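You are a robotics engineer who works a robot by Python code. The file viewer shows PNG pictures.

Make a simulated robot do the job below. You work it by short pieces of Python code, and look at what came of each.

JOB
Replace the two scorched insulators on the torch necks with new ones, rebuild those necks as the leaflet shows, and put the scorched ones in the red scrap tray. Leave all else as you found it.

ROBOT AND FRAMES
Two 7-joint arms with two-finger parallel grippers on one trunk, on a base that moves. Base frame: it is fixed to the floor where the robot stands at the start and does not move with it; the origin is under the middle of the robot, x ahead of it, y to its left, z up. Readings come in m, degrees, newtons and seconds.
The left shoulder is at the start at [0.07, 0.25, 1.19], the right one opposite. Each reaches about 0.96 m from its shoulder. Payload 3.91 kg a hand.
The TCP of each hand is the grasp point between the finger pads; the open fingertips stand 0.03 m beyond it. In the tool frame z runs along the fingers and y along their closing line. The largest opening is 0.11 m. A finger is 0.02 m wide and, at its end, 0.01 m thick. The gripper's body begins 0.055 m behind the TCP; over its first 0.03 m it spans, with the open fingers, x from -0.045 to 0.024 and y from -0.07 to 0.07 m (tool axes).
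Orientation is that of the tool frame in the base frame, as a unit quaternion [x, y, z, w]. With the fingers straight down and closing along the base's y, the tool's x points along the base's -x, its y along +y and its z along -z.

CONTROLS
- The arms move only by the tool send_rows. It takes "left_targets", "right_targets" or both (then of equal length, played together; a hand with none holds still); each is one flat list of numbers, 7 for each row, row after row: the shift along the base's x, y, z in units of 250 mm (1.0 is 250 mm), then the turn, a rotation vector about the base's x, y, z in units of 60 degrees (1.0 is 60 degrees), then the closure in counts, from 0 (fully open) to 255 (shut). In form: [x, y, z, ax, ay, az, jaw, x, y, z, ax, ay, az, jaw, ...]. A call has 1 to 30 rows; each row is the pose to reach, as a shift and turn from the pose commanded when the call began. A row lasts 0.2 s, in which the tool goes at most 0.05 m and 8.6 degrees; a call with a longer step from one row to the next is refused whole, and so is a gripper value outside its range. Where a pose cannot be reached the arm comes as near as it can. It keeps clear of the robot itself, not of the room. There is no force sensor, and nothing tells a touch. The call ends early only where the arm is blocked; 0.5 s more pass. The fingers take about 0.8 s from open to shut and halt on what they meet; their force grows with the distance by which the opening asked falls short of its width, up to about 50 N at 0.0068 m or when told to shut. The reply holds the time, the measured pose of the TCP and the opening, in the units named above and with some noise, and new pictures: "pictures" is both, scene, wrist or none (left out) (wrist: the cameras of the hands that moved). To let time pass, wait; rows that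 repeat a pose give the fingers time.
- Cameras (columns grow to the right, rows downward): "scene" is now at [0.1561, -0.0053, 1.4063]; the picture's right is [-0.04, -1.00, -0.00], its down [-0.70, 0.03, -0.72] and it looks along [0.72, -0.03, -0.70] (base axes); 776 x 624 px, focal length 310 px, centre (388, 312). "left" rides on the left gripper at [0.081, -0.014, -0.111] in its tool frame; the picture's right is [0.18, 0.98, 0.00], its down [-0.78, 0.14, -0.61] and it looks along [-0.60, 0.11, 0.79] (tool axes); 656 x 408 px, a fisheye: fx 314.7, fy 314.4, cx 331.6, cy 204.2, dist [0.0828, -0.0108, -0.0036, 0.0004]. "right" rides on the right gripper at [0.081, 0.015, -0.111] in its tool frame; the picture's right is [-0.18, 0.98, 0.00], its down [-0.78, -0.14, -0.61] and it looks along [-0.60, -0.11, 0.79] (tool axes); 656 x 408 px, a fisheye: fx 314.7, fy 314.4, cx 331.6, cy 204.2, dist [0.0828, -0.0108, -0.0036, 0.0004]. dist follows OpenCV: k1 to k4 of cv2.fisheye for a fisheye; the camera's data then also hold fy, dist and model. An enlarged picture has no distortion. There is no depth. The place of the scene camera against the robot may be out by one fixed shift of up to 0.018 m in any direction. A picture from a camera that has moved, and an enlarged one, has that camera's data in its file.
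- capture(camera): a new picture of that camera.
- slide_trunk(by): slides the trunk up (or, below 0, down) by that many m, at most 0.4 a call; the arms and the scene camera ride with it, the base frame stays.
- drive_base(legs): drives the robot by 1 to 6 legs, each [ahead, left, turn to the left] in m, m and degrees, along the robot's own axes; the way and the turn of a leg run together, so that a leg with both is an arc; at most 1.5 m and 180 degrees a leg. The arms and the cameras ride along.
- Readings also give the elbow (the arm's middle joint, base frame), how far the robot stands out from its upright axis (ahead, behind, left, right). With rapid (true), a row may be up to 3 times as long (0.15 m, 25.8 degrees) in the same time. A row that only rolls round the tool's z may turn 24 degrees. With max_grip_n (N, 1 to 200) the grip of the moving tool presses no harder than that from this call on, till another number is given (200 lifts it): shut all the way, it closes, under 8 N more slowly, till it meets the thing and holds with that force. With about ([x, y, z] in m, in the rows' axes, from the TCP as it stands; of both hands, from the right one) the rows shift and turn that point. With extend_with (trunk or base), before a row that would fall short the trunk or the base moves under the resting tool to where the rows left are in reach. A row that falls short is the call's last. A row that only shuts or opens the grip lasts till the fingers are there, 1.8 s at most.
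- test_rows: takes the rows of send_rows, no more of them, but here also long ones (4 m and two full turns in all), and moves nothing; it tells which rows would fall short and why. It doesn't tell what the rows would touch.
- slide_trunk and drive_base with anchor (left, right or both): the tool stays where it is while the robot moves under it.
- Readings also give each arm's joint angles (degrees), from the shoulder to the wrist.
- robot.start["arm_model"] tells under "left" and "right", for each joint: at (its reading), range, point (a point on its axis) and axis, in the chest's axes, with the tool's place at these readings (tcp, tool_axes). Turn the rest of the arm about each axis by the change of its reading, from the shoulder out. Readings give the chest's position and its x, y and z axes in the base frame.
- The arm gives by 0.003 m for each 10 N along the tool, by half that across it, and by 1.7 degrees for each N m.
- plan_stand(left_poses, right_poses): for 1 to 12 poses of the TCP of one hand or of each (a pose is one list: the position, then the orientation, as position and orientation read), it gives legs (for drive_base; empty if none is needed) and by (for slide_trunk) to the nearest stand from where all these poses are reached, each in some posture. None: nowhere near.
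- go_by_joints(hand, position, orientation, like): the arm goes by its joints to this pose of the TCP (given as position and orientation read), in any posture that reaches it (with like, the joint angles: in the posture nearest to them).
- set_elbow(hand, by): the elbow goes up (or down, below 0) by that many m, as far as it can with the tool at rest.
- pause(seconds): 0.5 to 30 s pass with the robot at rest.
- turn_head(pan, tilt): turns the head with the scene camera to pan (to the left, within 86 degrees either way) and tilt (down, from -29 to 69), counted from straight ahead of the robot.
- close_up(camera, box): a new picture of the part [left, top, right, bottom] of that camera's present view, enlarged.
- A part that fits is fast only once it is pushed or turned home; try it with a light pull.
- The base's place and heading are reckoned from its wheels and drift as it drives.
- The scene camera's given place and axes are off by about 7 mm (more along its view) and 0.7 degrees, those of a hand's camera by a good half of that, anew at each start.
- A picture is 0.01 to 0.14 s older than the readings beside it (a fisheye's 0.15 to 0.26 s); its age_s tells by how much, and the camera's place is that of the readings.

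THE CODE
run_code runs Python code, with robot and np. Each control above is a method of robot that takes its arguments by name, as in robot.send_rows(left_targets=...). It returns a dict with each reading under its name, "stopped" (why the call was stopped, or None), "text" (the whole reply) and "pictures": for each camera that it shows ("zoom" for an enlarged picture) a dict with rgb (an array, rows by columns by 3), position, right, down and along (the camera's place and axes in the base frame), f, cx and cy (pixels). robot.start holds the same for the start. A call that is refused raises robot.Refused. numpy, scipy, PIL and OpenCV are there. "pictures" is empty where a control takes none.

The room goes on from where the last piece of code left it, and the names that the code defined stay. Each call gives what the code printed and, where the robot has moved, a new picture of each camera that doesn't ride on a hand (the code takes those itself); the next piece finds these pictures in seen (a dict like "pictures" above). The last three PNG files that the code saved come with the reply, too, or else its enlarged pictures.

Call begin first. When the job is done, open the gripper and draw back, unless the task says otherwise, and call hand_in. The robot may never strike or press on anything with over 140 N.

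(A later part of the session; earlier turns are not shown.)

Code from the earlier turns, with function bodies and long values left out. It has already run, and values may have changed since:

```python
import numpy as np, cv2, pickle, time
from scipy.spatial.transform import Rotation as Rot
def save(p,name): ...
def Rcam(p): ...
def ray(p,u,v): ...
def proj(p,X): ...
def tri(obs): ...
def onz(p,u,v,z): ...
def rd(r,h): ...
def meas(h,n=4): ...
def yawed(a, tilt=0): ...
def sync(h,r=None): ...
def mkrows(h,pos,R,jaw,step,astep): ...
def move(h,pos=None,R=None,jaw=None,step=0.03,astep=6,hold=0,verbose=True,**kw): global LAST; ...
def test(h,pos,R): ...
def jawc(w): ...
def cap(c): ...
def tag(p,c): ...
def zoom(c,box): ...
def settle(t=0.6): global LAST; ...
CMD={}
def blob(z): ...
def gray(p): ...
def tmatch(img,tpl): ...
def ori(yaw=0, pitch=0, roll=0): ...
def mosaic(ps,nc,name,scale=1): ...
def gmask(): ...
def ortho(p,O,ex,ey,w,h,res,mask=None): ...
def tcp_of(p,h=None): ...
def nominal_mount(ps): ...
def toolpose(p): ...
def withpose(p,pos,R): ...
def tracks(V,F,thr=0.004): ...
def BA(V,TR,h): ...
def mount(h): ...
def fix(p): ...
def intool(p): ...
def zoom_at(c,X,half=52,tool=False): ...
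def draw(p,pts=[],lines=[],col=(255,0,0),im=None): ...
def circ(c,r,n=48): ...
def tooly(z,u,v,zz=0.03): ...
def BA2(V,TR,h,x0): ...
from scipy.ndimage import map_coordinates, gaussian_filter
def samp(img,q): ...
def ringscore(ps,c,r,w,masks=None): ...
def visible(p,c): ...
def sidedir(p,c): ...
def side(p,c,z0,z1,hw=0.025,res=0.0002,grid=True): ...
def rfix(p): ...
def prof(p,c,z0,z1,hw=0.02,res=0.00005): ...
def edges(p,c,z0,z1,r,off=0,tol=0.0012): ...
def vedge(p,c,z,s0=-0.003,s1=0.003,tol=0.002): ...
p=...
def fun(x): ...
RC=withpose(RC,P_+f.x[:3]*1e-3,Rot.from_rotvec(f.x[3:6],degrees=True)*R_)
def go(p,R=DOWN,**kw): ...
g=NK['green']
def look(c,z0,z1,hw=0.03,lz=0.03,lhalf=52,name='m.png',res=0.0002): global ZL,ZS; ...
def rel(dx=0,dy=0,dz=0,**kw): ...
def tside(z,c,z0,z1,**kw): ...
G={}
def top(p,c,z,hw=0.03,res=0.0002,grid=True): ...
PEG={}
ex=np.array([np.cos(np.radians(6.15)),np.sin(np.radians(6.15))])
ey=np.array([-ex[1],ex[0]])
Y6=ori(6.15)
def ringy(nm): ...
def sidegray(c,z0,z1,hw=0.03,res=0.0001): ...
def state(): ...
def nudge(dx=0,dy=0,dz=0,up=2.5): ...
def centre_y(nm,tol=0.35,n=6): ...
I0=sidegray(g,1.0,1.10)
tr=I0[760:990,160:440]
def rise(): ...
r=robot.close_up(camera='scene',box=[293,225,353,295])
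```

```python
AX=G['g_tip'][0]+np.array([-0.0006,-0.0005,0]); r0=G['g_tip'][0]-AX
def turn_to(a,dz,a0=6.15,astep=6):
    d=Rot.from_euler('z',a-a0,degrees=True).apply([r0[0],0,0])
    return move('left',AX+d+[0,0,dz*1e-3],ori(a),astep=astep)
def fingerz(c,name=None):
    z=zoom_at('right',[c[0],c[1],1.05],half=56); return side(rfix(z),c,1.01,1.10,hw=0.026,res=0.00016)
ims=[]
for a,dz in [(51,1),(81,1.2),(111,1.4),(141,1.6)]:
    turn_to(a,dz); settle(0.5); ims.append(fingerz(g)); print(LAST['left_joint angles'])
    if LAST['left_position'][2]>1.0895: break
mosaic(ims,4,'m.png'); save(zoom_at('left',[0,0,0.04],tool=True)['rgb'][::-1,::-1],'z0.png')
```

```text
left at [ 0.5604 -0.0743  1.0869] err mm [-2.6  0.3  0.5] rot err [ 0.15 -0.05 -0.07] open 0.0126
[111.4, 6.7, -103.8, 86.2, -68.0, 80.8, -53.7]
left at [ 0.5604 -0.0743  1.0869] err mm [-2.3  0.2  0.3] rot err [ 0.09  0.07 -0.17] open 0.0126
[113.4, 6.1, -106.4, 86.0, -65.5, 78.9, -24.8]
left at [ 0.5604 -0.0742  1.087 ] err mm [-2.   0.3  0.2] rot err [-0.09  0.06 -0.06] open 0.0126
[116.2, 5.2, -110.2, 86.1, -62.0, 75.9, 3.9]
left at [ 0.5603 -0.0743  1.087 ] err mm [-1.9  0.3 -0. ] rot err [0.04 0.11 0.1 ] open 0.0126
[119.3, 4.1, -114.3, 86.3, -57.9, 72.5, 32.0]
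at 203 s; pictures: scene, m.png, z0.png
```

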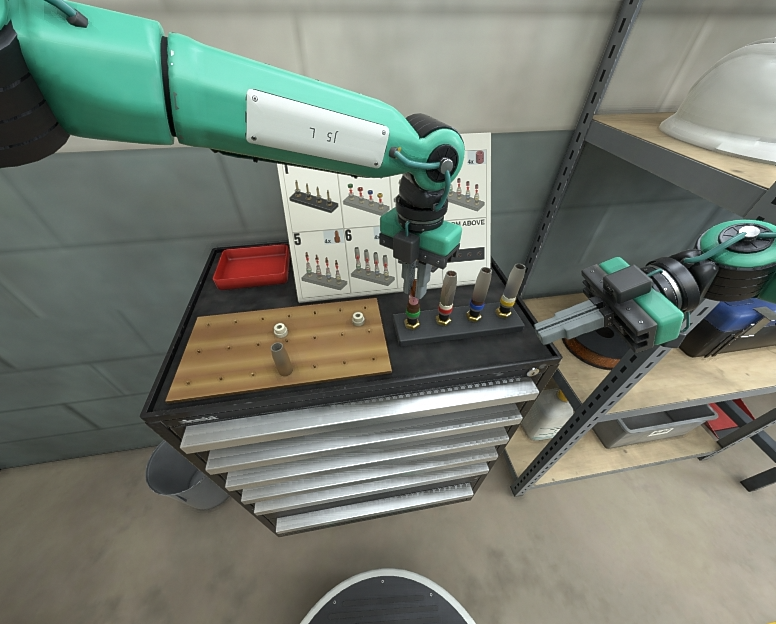

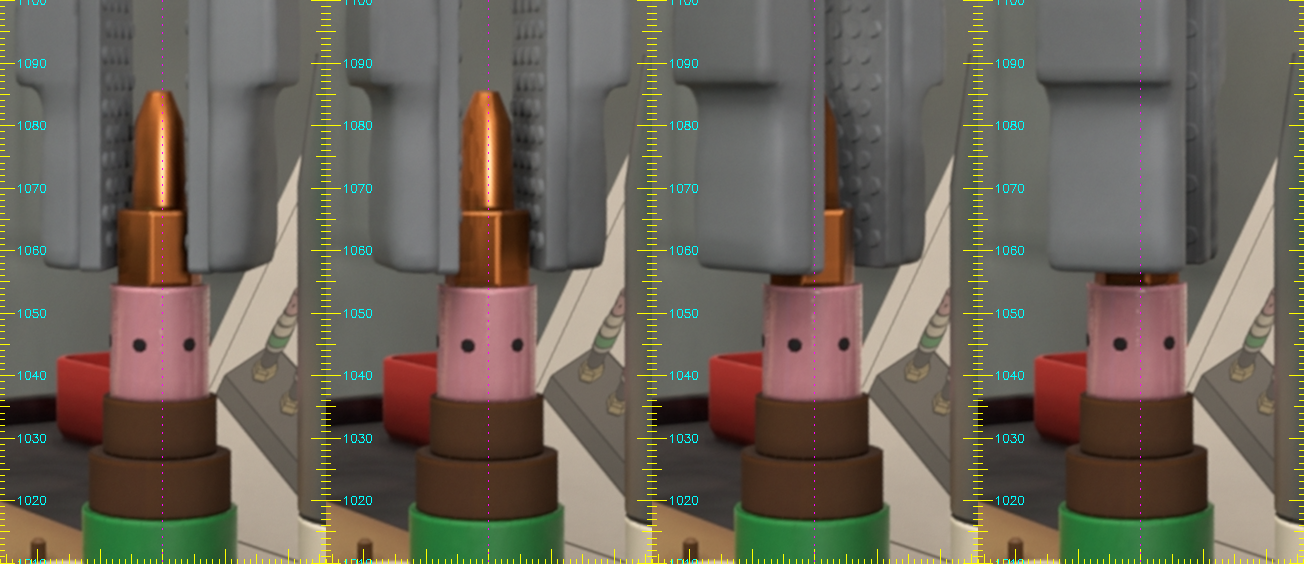

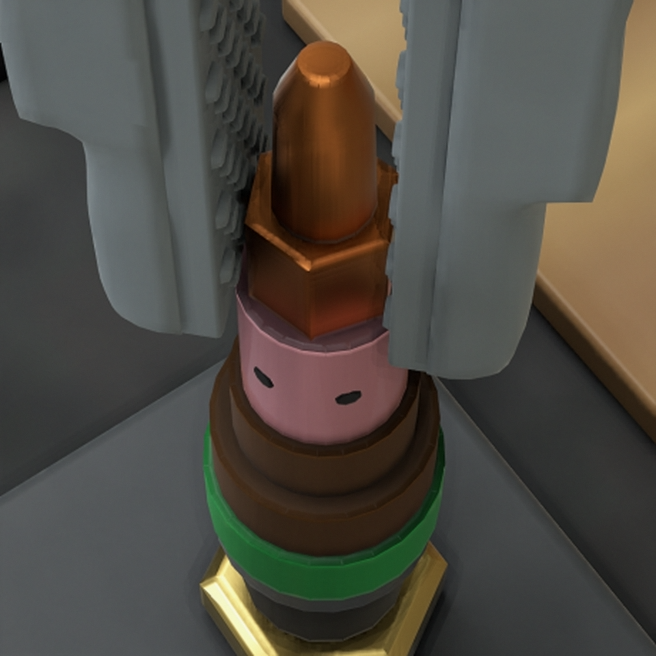

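```python
ims=[]
for a,dz in [(171,1.8),(201,2.0),(231,2.2),(261,2.4)]:
    t=test('left',CMD['left'][0],ori(a))
    if 'every row' not in t: print(t); break
    turn_to(a,dz); settle(0.5); ims.append(fingerz(g)); print(LAST['left_joint angles'],LAST['left_elbow'])
    if LAST['left_position'][2]>1.0895: break
mosaic(ims,4,'m.png'); save(zoom_at('left',[0,0,0.04],tool=True)['rgb'][::-1,::-1],'z0.png')
```

```text
left at [ 0.5603 -0.0744  1.0871] err mm [-1.7  0.5 -0.1] rot err [-0.11  0.12  0.28] open 0.0126
[122.9, 2.1, -119.0, 86.2, -52.8, 69.2, 59.8] [0.4101, 0.2445, 1.3979]
left at [ 0.5603 -0.0744  1.0872] err mm [-1.7  0.8 -0.2] rot err [-0.13  0.09  0.09] open 0.0126
[126.1, 0.2, -123.4, 86.3, -47.7, 66.0, 86.7] [0.4003, 0.2368, 1.4139]
left at [ 0.5603 -0.0745  1.0872] err mm [-1.9  1.  -0.4] rot err [-0.   -0.   -0.18] open 0.0126
[129.5, -2.3, -128.1, 86.2, -41.7, 62.8, 112.9] [0.3867, 0.2197, 1.4361]
left at [ 0.5603 -0.0746  1.0873] err mm [-2.1  1.  -0.5] rot err [ 0.07 -0.09  0.24] open 0.0126
[132.1, -4.6, -131.8, 86.1, -36.6, 60.7, 140.3] [0.378, 0.2023, 1.4444]
at 210 s; pictures: scene, m.png, z0.png
```

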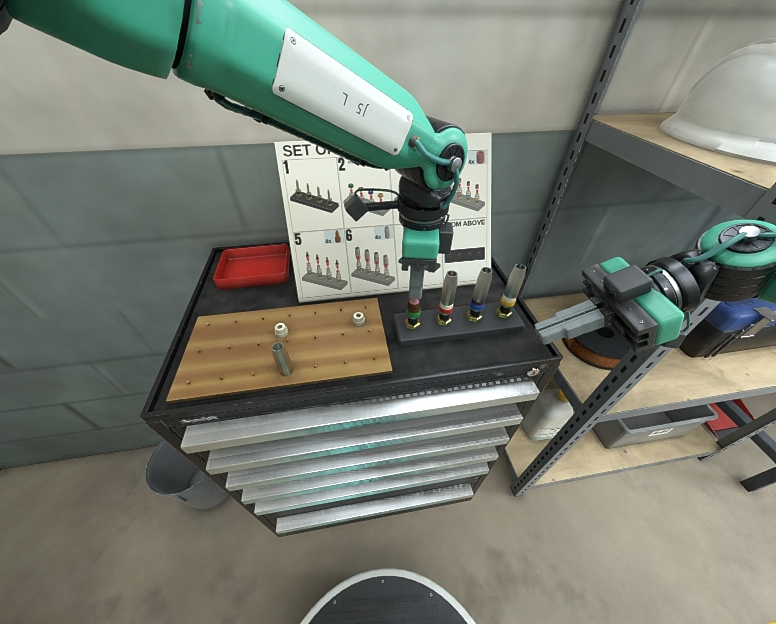

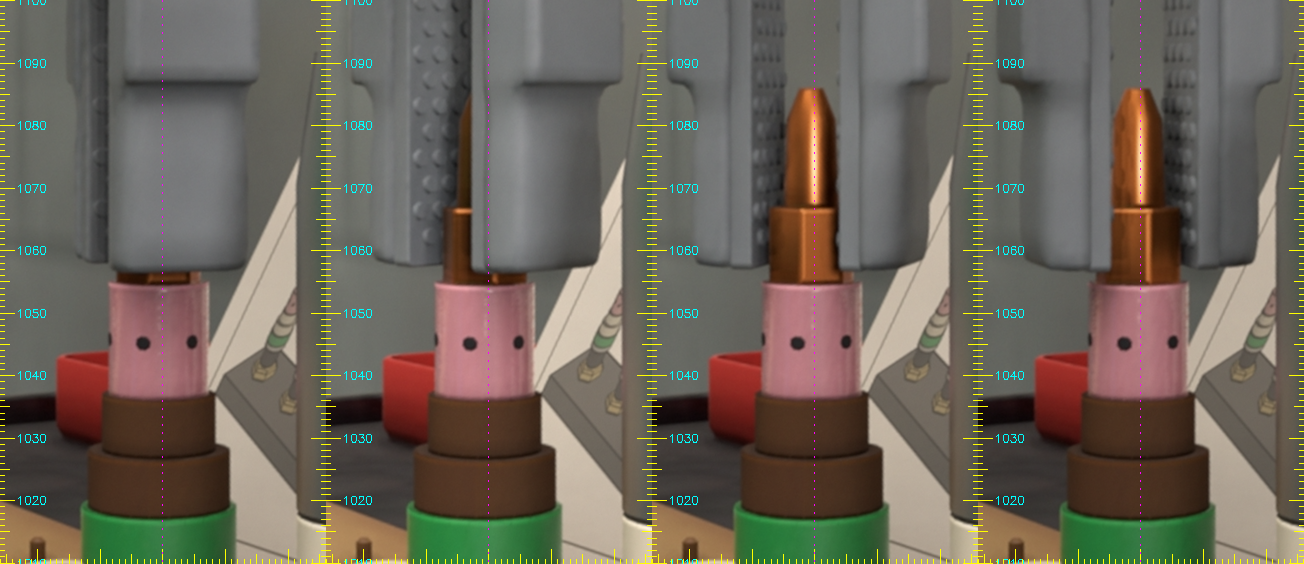

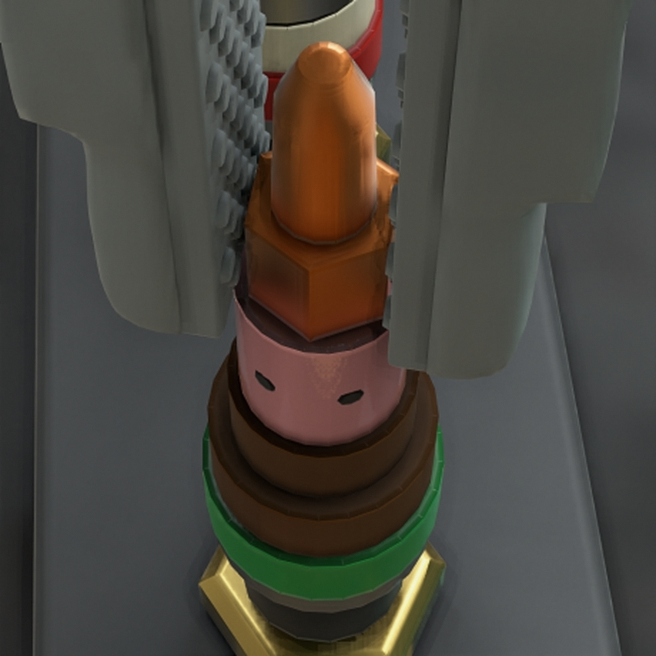

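```python
def layers(c,z=None):
    z=z or zoom_at('right',[c[0],c[1],1.038],half=56); p=rfix(z)
    out={}
    for nm,zz,tol in [('collar_bot',1.0025,.0015),('ring_bot',1.0075,.0015),('ring_top',1.017,.0015),('flange_top',1.0268,.0012),('ins_top',1.036,.0015),('dif_top',1.0545,.0012),('tip_top',1.0857,.002)]:
        out[nm]=round(float(vedge(p,c,zz,-0.002,0.001,tol))*1000,2)
    return out,z
o,z=layers(g); print(o)
I1=sidegray(g,1.0,1.10)
for nm,(a,b,c_,d) in dict(collar=(900,995,160,440),ring=(780,880,160,440),flange=(690,770,170,430),instop=(600,680,190,410),red=(780,990,500,595),tray=(540,720,120,180),diftop=(445,490,200,400)).items():
    m=tmatch(I1,I0[a:b,c_:d]); print(nm,round((m[0]-c_)*.1,2),round(-(m[1]-a)*.1,2),round(float(m[2]),2))
z=zoom_at('right',[g[0],g[1],1.06],half=30)
mosaic([side(rfix(z),g,1.035,1.09,hw=0.015,res=0.00008),side(rfix(ZS),g,1.035,1.09,hw=0.015,res=0.00008)],2,'m.png')
```

```text
{'collar_bot': 1002.4, 'ring_bot': 1007.1, 'ring_top': 1016.7, 'flange_top': 1026.4, 'ins_top': 1036.35, 'dif_top': 1054.3, 'tip_top': 1085.8}
collar -0.33 0.11 1.0
ring -0.32 0.21 1.0
flange -0.33 0.38 1.0
instop -0.26 0.36 0.98
red -0.35 0.11 1.0
tray -0.13 0.05 1.0
diftop -1.76 -36.96 0.72
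at 210 s; pictures: m.png
```

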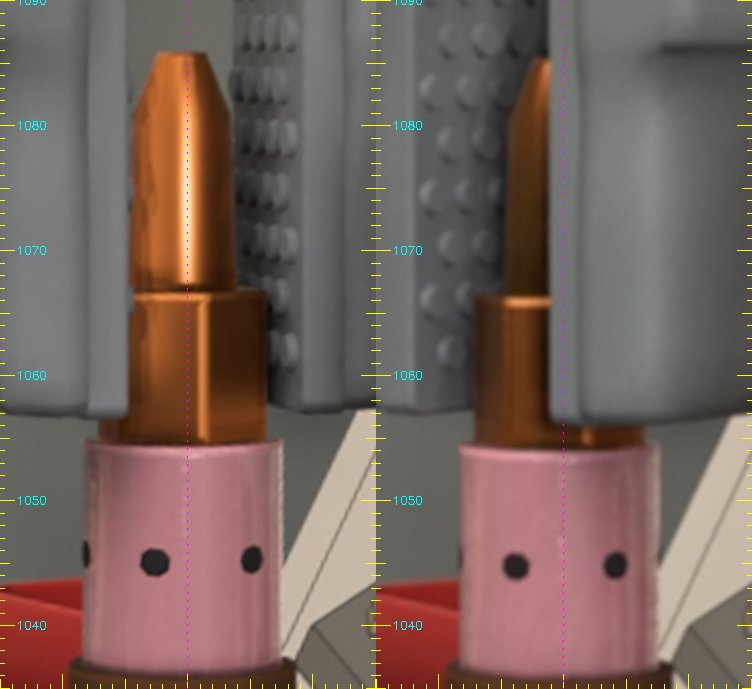

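```python
def centre_y(nm,tol=0.4,n=5,verbose=True):
    for i in range(n):
        dy,w,z=ringy(nm)
        if verbose: print('dy',round(dy,2),'w',round(w,2),toolpose(z)[0])
        if abs(dy)<tol: break
        d=CMD['left'][1].apply([0,float(np.clip(dy,-2,2))*0.6,0]); nudge(d[0],d[1],0)
def spin(a0,a1,p0,p1,step=8):
    n=int(np.ceil(abs(a1-a0)/100))
    for i in range(1,n+1):
        r=move('left',p0+(p1-p0)*i/n,ori(a0+(a1-a0)*i/n),astep=step,verbose=False)
        if r['stopped']: raise RuntimeError('stopped')
    return r
TURN=255
move('left',CMD['left'][0]-[0,0,0.002],verbose=False)
move('left',jaw=jawc(0.023),hold=3)
B=np.array([AX[0],AX[1],G['g_tip'][0][2]+0.001])
spin(261,-39,CMD['left'][0].copy(),B); settle(0.5); print(LAST['left_joint angles'])
centre_y('green'); move('left',jaw=255,hold=4); settle(0.4)
save(zoom_at('left',[0,0,0.04],tool=True)['rgb'][::-1,::-1],'z0.png')
ims=[fingerz(g)]; zs=LAST['left_position'][2]; p=CMD['left'][0].copy()
for k,a in enumerate((61,161,261)):
    q=B+[0,0,0.0015+0.00025*k]; spin(a-100,a,p,q); p=q; TURN+=100; settle(0.5); ims.append(fingerz(g)); print(TURN,LAST['left_position'],LAST['left_opening'])
mosaic(ims,4,'m.png'); save(zoom_at('left',[0,0,0.04],tool=True)['rgb'][::-1,::-1],'z1.png')
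```

```text
left at [ 0.5597 -0.0762  1.0878] err mm [-2.7 -0.6  2. ] rot err [ 0.24 -0.1  -0.17] open 0.0227
[103.5, 7.7, -94.0, 86.0, -76.7, 88.7, -141.3]
dy 0.39 w 25.2 [ 0.5605 -0.0757  1.0876]
left at [ 0.5602 -0.0767  1.0876] err mm [-2.4 -1.6  1.2] rot err [0.04 0.11 0.1 ] open 0.0121
Traceback (most recent call last):
  File "code42", line 19, in <module>
    centre_y('green'); move('left',jaw=255,hold=4); settle(0.4)
                                                    ~~~~~~^^^^^
Refused: 0.4 is not a number from 0.5 to 30
at 223 s; pictures: scene, 596_zoom.png
```

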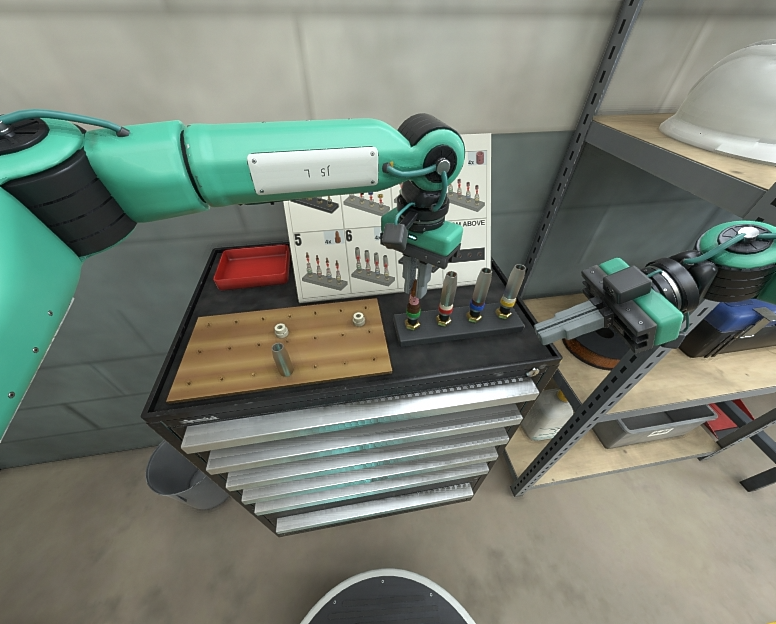

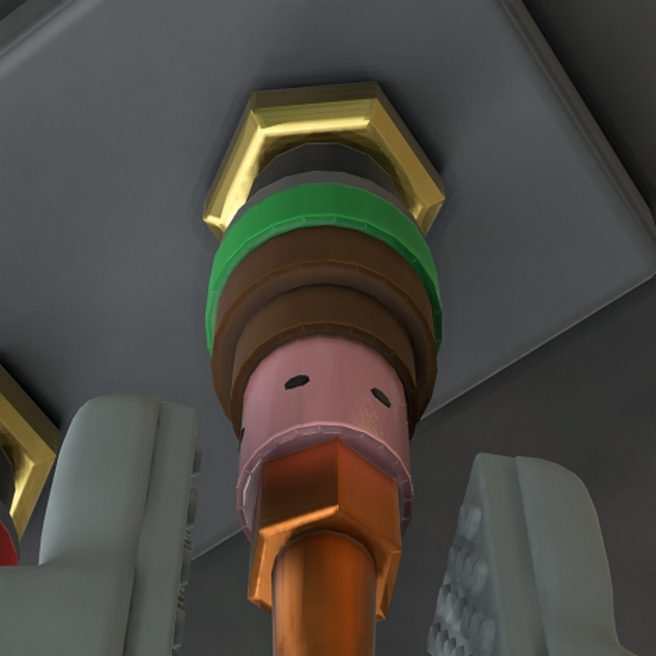

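```python
settle(0.5)
save(zoom_at('left',[0,0,0.04],tool=True)['rgb'][::-1,::-1],'z0.png')
ims=[fingerz(g)]; p=CMD['left'][0].copy()
for k,a in enumerate((61,161,261)):
    q=B+[0,0,0.0015+0.00025*k]; spin(a-100,a,p,q); p=q; TURN+=100; settle(0.5); ims.append(fingerz(g)); print(TURN,LAST['left_position'],LAST['left_opening'])
mosaic(ims,4,'m.png'); save(zoom_at('left',[0,0,0.04],tool=True)['rgb'][::-1,::-1],'z1.png')
```

```text
355 [0.5608, -0.0751, 1.0889] 0.0121
455 [0.5603, -0.0752, 1.0891] 0.0121
555 [0.5613, -0.0744, 1.089] 0.0121
at 233 s; pictures: scene, z0.png, m.png, z1.png
```

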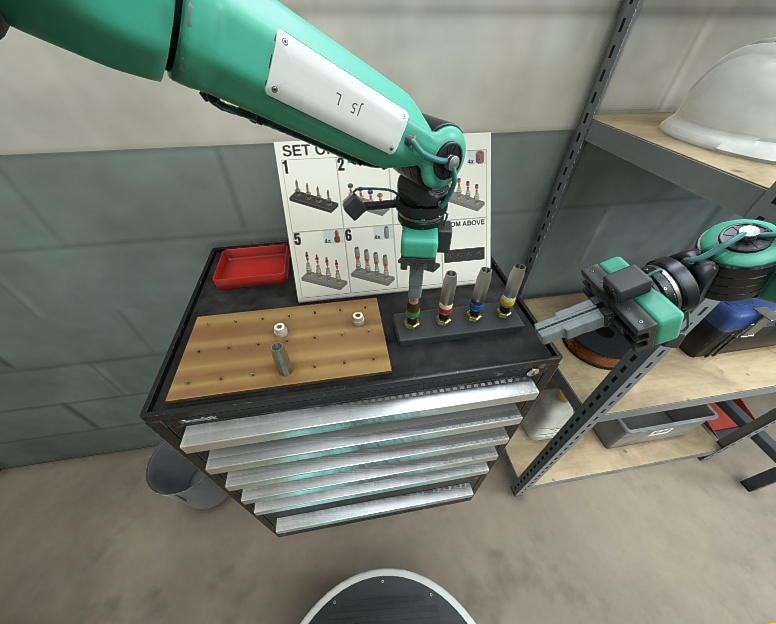

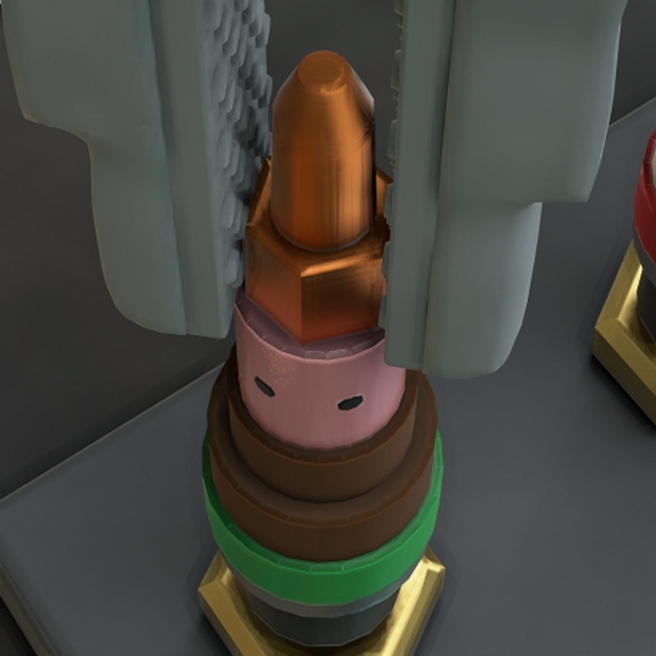

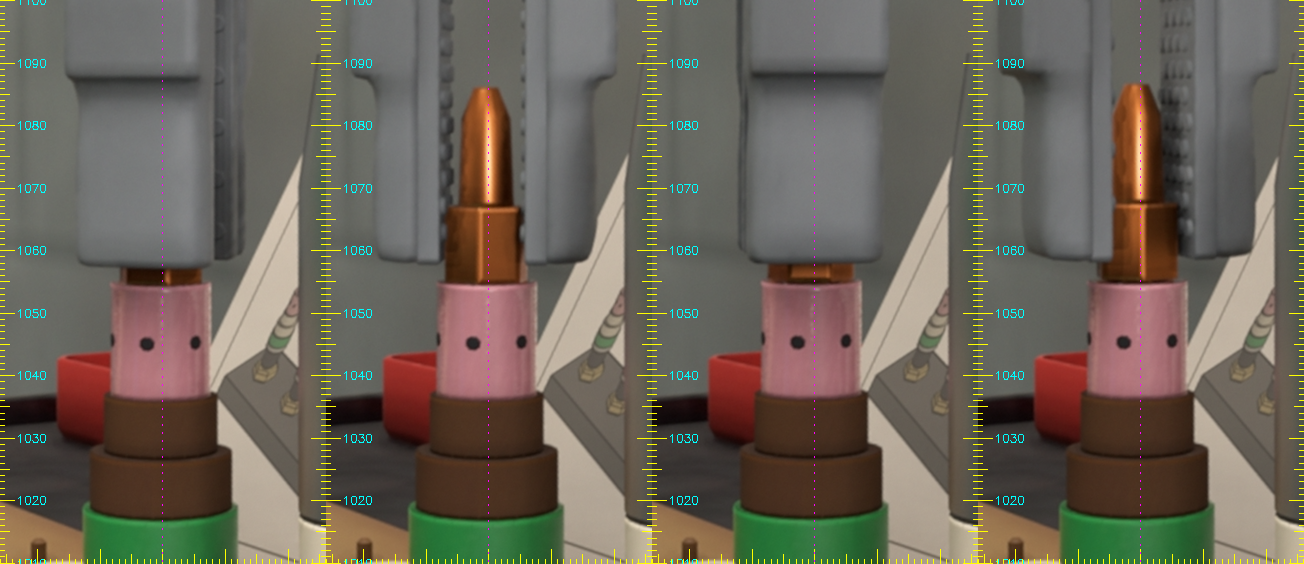

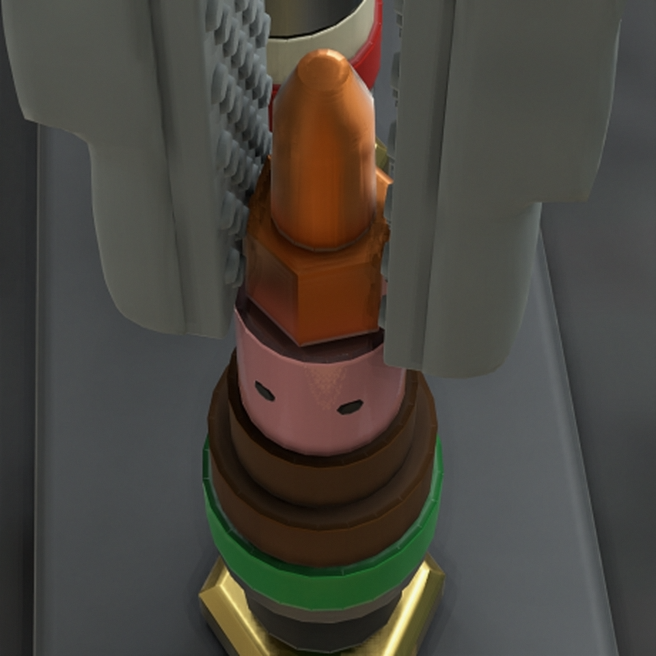

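```python
def tiptop(c):
    z=zoom_at('right',[c[0],c[1],1.05],half=56 if c[1]>-0.1 else 70); p=rfix(z)
    return (vedge(p,c,1.0895,-0.0012,0.0008,0.0052)-vedge(p,c,1.0025,-0.002,0.001,0.0018))*1000-83.0,z
def pulltest(c,d=2.0):
    h0,_=tiptop(c); p=CMD['left'][0].copy()
    move('left',p+[0,0,d*1e-3],verbose=False,step=0.001); settle(0.5); h1,z=tiptop(c)
    print('tip up by',round(h0,2),'with pull',round(h1,2))
    return h1-h0>0.8,h1
def stroke(nm,B):
    global TURN
    move('left',B+[0,0,0.0005],verbose=False); move('left',jaw=jawc(0.023),hold=3,verbose=False)
    spin(261,-39,CMD['left'][0].copy(),B); settle(0.5)
    centre_y(nm,tol=0.5,verbose=False); move('left',jaw=255,hold=4,verbose=False); settle(0.5)
    spin(-39,261,CMD['left'][0].copy(),B+[0,0,0.0018]); TURN+=300; settle(0.5)
ims=[]
for k in range(3):
    free,h=pulltest(g); ims.append(fingerz(g)); print(TURN,free,LAST['left_position'])
    if free or k==2: break
    B=np.array([AX[0],AX[1],G['g_tip'][0][2]+0.0005+h*1e-3]); stroke('green',B)
mosaic(ims,4,'m.png')
```

```text
tip up by 0.95 with pull 1.0
555 False [0.5613, -0.0744, 1.089]
tip up by 1.65 with pull 1.75
855 False [0.5604, -0.0745, 1.0906]
tip up by 2.25 with pull 2.35
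1155 False [0.5605, -0.0739, 1.0899]
at 286 s; pictures: scene, m.png
```

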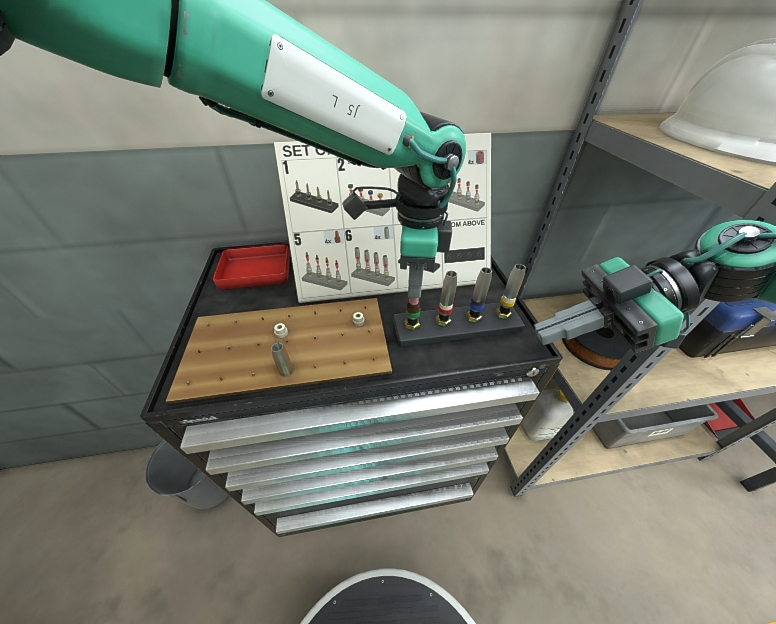

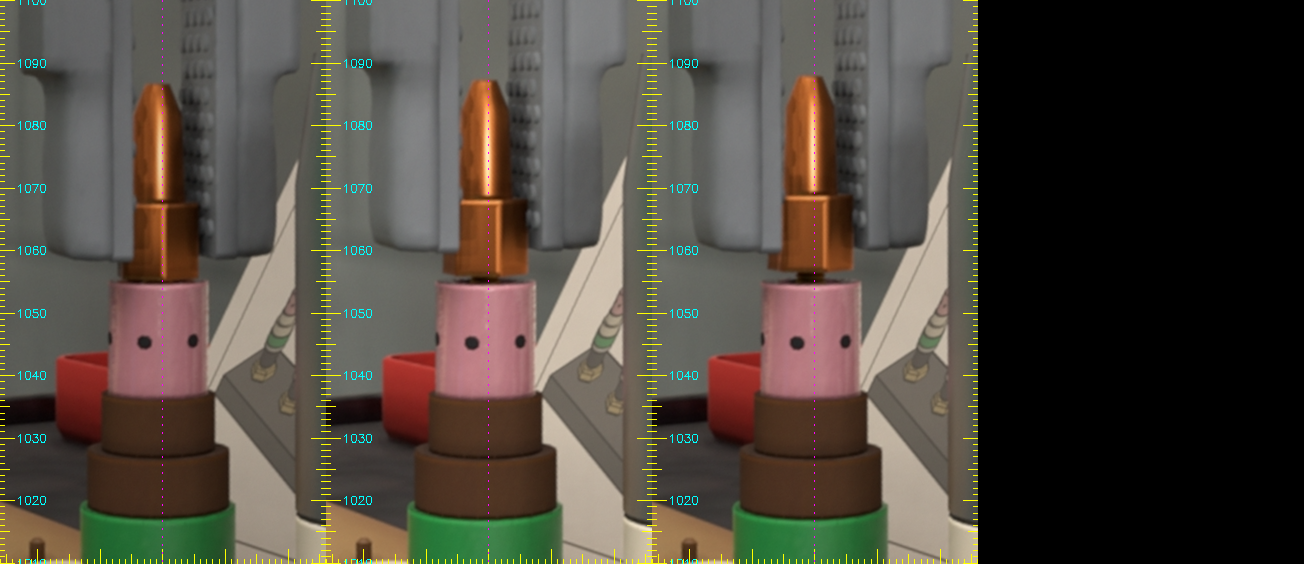

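```python
ims=[]
for k in range(4):
    B=np.array([AX[0],AX[1],G['g_tip'][0][2]+0.0005+h*1e-3]); stroke('green',B)
    free,h=pulltest(g); ims.append(fingerz(g)); print(TURN,free,LAST['left_position'])
    if free or h>TURN/360*0.8+0.5: break
mosaic(ims,4,'m.png')
```

```text
tip up by 5.35 with pull 7.1
1455 True [0.5604, -0.0752, 1.0937]
at 310 s; pictures: scene, m.png
```

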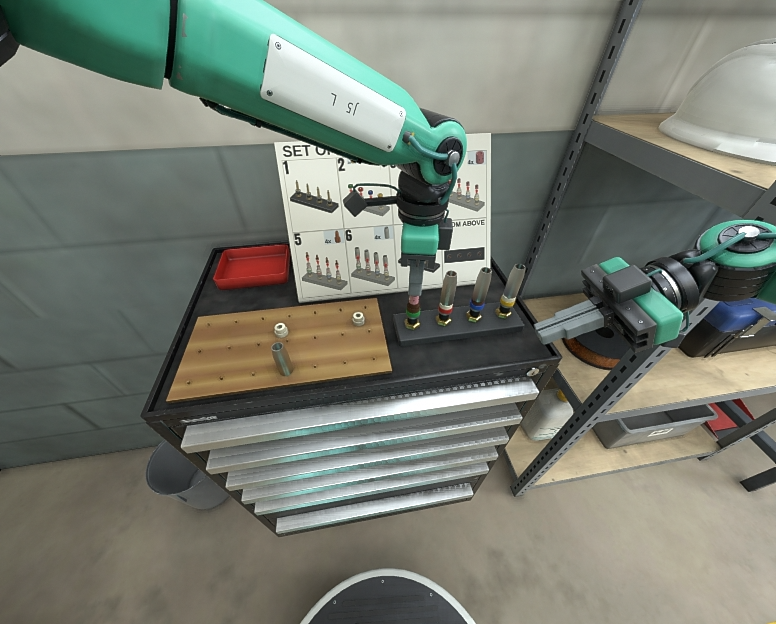

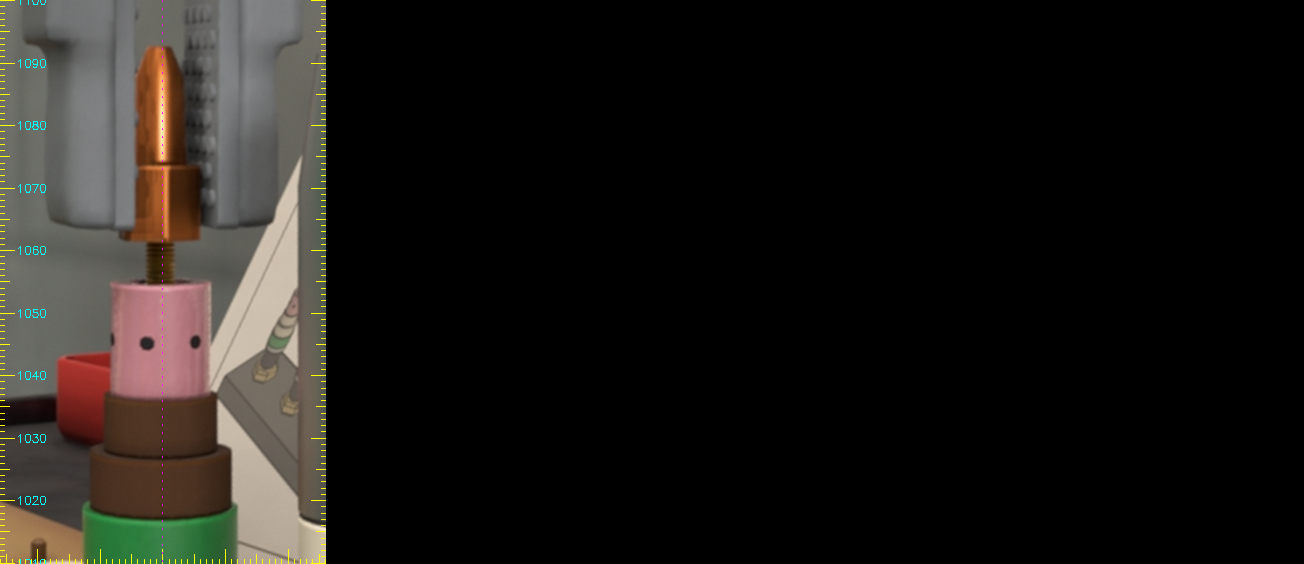

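```python
rel(0,0,12,step=0.0015); settle(0.5)
z=zoom_at('right',[g[0],g[1],1.06],half=40); a=side(rfix(z),g,1.04,1.095,hw=0.02,res=0.00009)
rel(0,0,15,step=0.004)
p=CMD['left'][0].copy(); spin(261,6.15,p,p); settle(0.8)
look(g,1.03,1.11,hw=0.025,lz=0.05,lhalf=52,name='m0.png',res=0.000125); save(a,'m1.png'); print(toolpose(ZL)[0],LAST['left_joint angles'])
```

```text
left at [ 0.5613 -0.0746  1.105 ] err mm [-1.3  0.5  0.9] rot err [0.01 0.16 0.24] open 0.0121
left at [ 0.5606 -0.0743  1.121 ] err mm [-2.   0.8  1.9] rot err [0.1  0.24 0.08] open 0.0121
[ 0.5611 -0.0751  1.1199] [106.8, 7.4, -93.3, 84.7, -73.6, 90.4, -97.1]
at 323 s; pictures: scene, m0.png, m1.png
```

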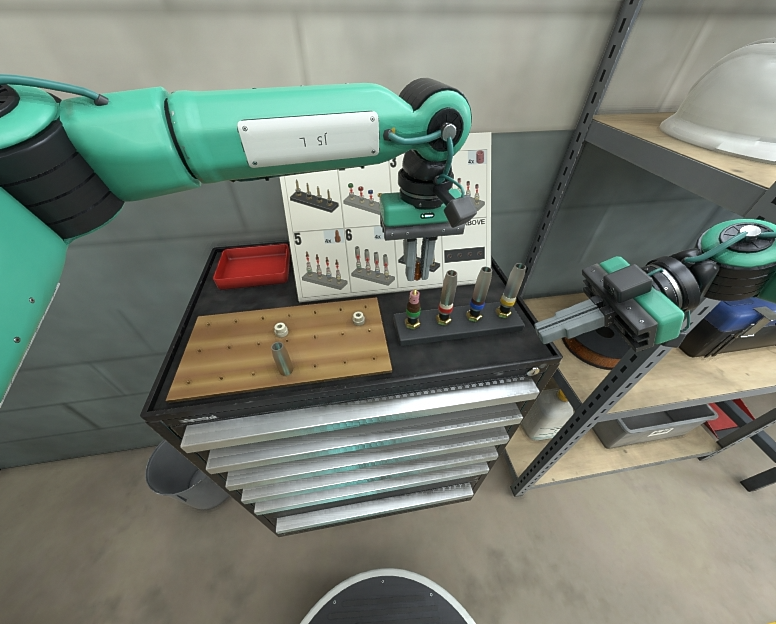

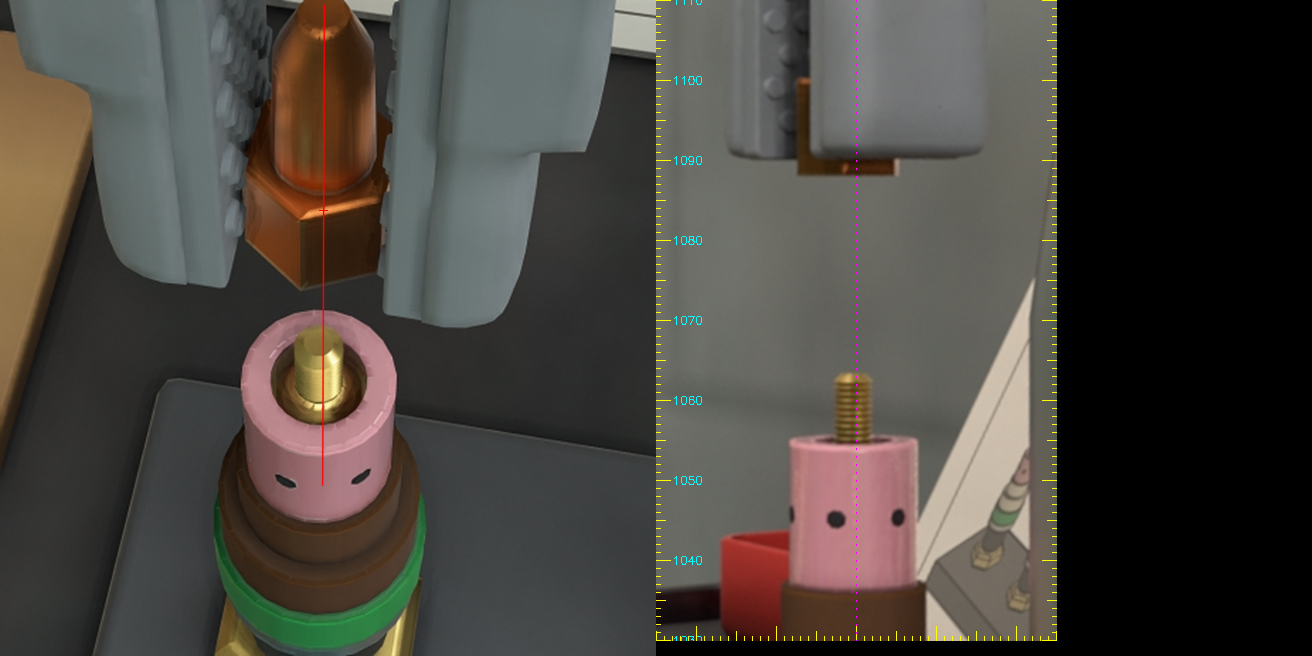

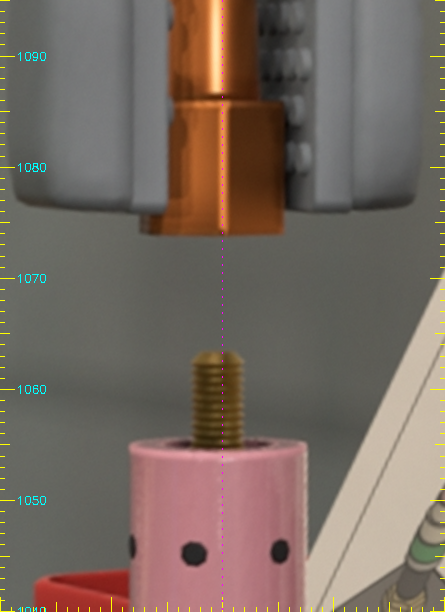

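```python
pt=PEG[0,0]
go([0.52,-0.02,1.125],Y6,step=0.02); go([pt[0]+0.0005,pt[1],1.09],Y6,step=0.02); go([pt[0]+0.0005,pt[1],1.022],Y6,step=0.01); settle(0.8)
look(pt,0.96,1.02,hw=0.02,lz=0.04,lhalf=52,name='m0.png',res=0.0001); print(toolpose(ZL)[0])
save(cap('left'),'m1.png')
```

```text
left at [ 0.521  -0.0178  1.1264] err mm [-0.5  2.7  3.7] rot err [ 0.12 -0.11  0.04] open 0.0121
left at [0.4922 0.0016 1.0897] err mm [-2.2  2.9  2. ] rot err [ 0.13 -0.22  0.04] open 0.0121
left at [ 0.4929 -0.0008  1.0211] err mm [-1.5  0.5  1.4] rot err [ 0.12 -0.11 -0.08] open 0.0121
[ 0.4925 -0.001   1.021 ]
at 328 s; pictures: scene, m0.png, m1.png
```

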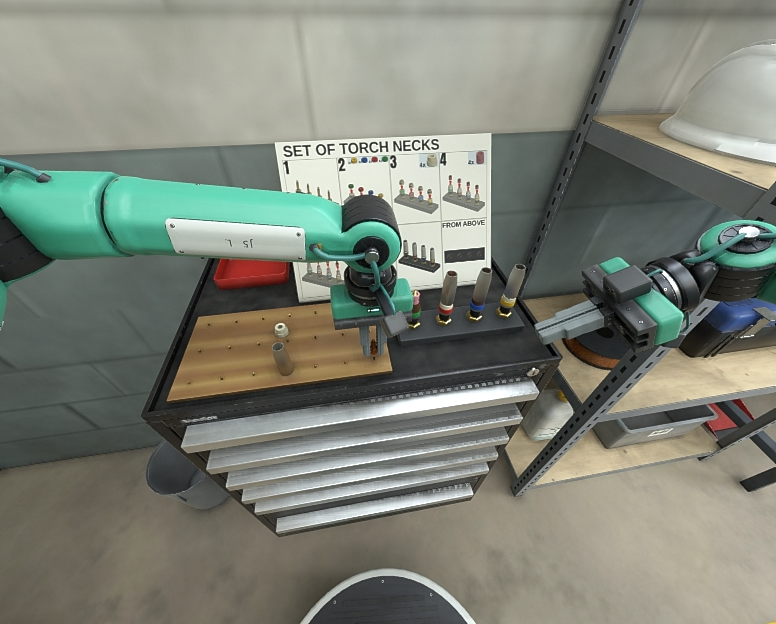

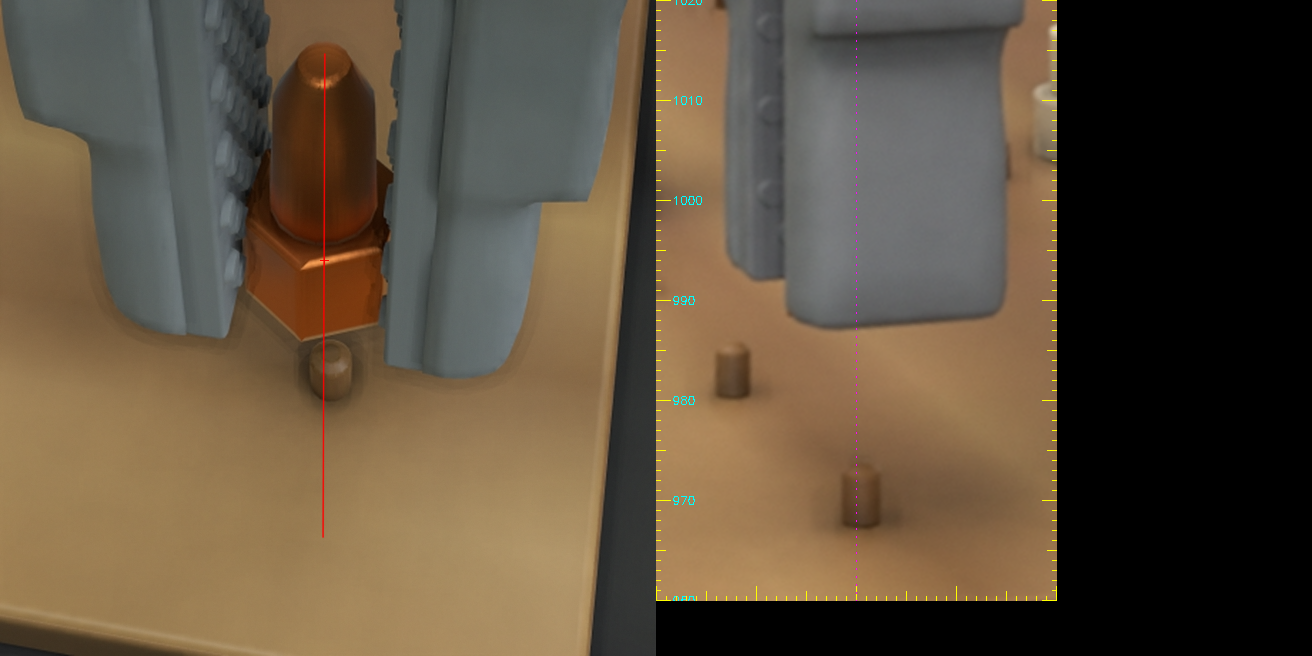

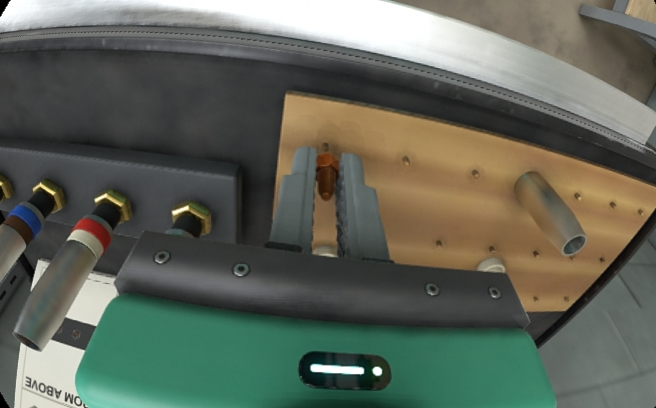

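```python
def board_edge_y():
    # lateral place of the board's right edge in the tool frame (mm)
    z=zoom_at('left',[pt[0]-0.012,pt[1]-0.018,0.968],half=52); p=fix(z); t,R=toolpose(z)
    ex3=np.r_[ex,0]; ey3=np.r_[ey,0]; c=np.array([pt[0],pt[1],0.968])
    s=np.arange(-0.032,-0.018,0.00005); u=np.linspace(-0.022,-0.012,12)
    X=c+s[None,:,None]*ey3+u[:,None,None]*ex3; I=samp(z['rgb'][...,0].astype(np.float32),proj(p,X))
    gq=np.median(gaussian_filter(I,[0,3],order=[0,1]),0); E=c+s[gq.argmax()]*ey3
    return R.inv().apply(E-t)[1]*1000
e0=board_edge_y(); EDGE_T=e0+0.6; print(e0)
J0=sidegray(pt,0.96,1.02,hw=0.02)
TF=J0[200:345,115:365].copy(); TP=J0[335:410,50:105].copy()
def peg_state():
    J=sidegray(pt,0.96,1.02,hw=0.02); a=tmatch(J,TF); b=tmatch(J[300:450,20:130],TP)
    s=((a[0]-115)-(b[0]+20-50))*0.1; dz=-((a[1]-200)-(b[1]+300-335))*0.1
    ey_=EDGE_T-board_edge_y()   # tool is this far to +y of the target
    e=sidedir(RC,pt); s_err=s-0.5
    ex_=(s_err-ey_*(ey@e[:2]))/(ex@e[:2])
    return np.array([ex_,ey_,989+dz]),a[2],b[2]
print(peg_state())
rel(0.5,-0.6,-12.5,step=0.004); settle(0.6); print(peg_state())
look(pt,0.96,1.02,hw=0.02,lz=0.04,lhalf=52,name='m0.png',res=0.0001)
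```

```text
-27.502349473277526
(array([ -0.3411,   0.6   , 989.0018]), np.float32(0.99666923), np.float32(0.9989502))
left at [ 0.493  -0.0039  1.0073] err mm [-1.9 -2.   0.1] rot err [ 0.12 -0.11 -0.08] open 0.0121
(array([   0.161 ,   -0.7397, 1001.7619]), np.float32(0.5265084), np.float32(0.7356947))
at 330 s; pictures: scene, m0.png
```

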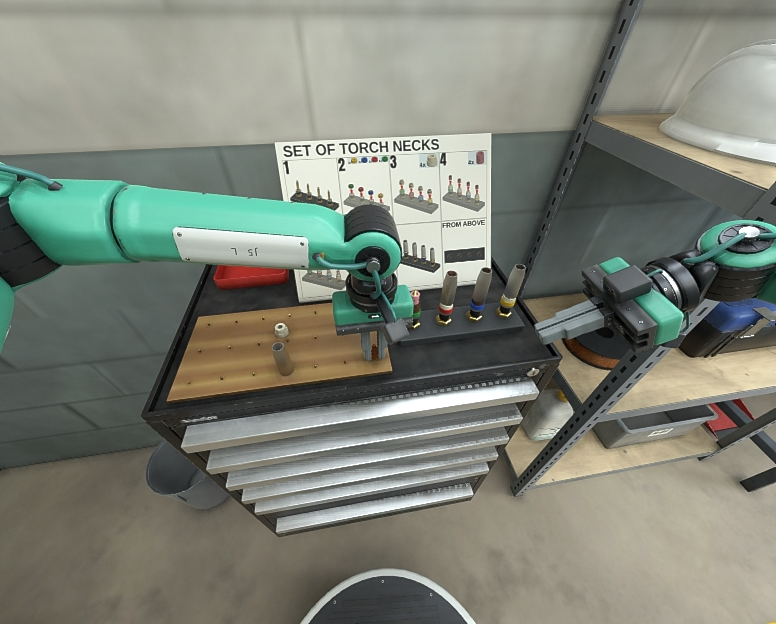

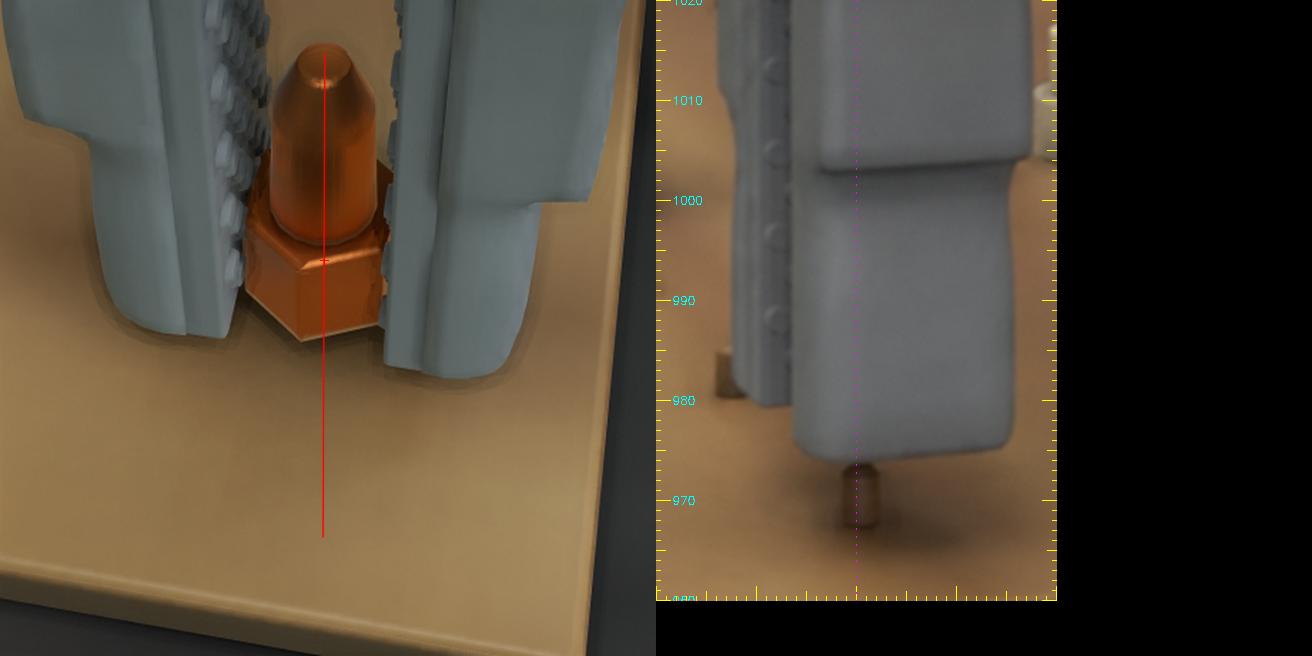

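```python
move('left',jaw=255,hold=2,max_grip_n=10)
rel(-0.3,0.6,-1.4); settle(0.5); print('y err',EDGE_T-board_edge_y())
look(pt,0.96,1.02,hw=0.02,lz=0.04,lhalf=52,name='m0.png',res=0.0001)
if abs(EDGE_T-board_edge_y())<0.7:
    rel(0,0,-3.5,step=0.0012); settle(0.5); print('y err',EDGE_T-board_edge_y())
    look(pt,0.96,1.02,hw=0.02,lz=0.04,lhalf=52,name='m1.png',res=0.0001)
```

```text
left at [ 0.4931 -0.0036  1.0075] err mm [-1.8 -1.7  0.3] rot err [ 0.23 -0.1  -0.08] open 0.0126
left at [ 0.4928 -0.0017  1.0077] err mm [-1.8 -0.4  1.9] rot err [ 0.23 -0.1  -0.08] open 0.0126
y err 0.4899468525106556
left at [ 0.4934 -0.0009  1.004 ] err mm [-1.2  0.4  1.7] rot err [ 0.23 -0.1  -0.08] open 0.0126
y err 0.574402804777634
at 333 s; pictures: scene, m0.png, m1.png
```

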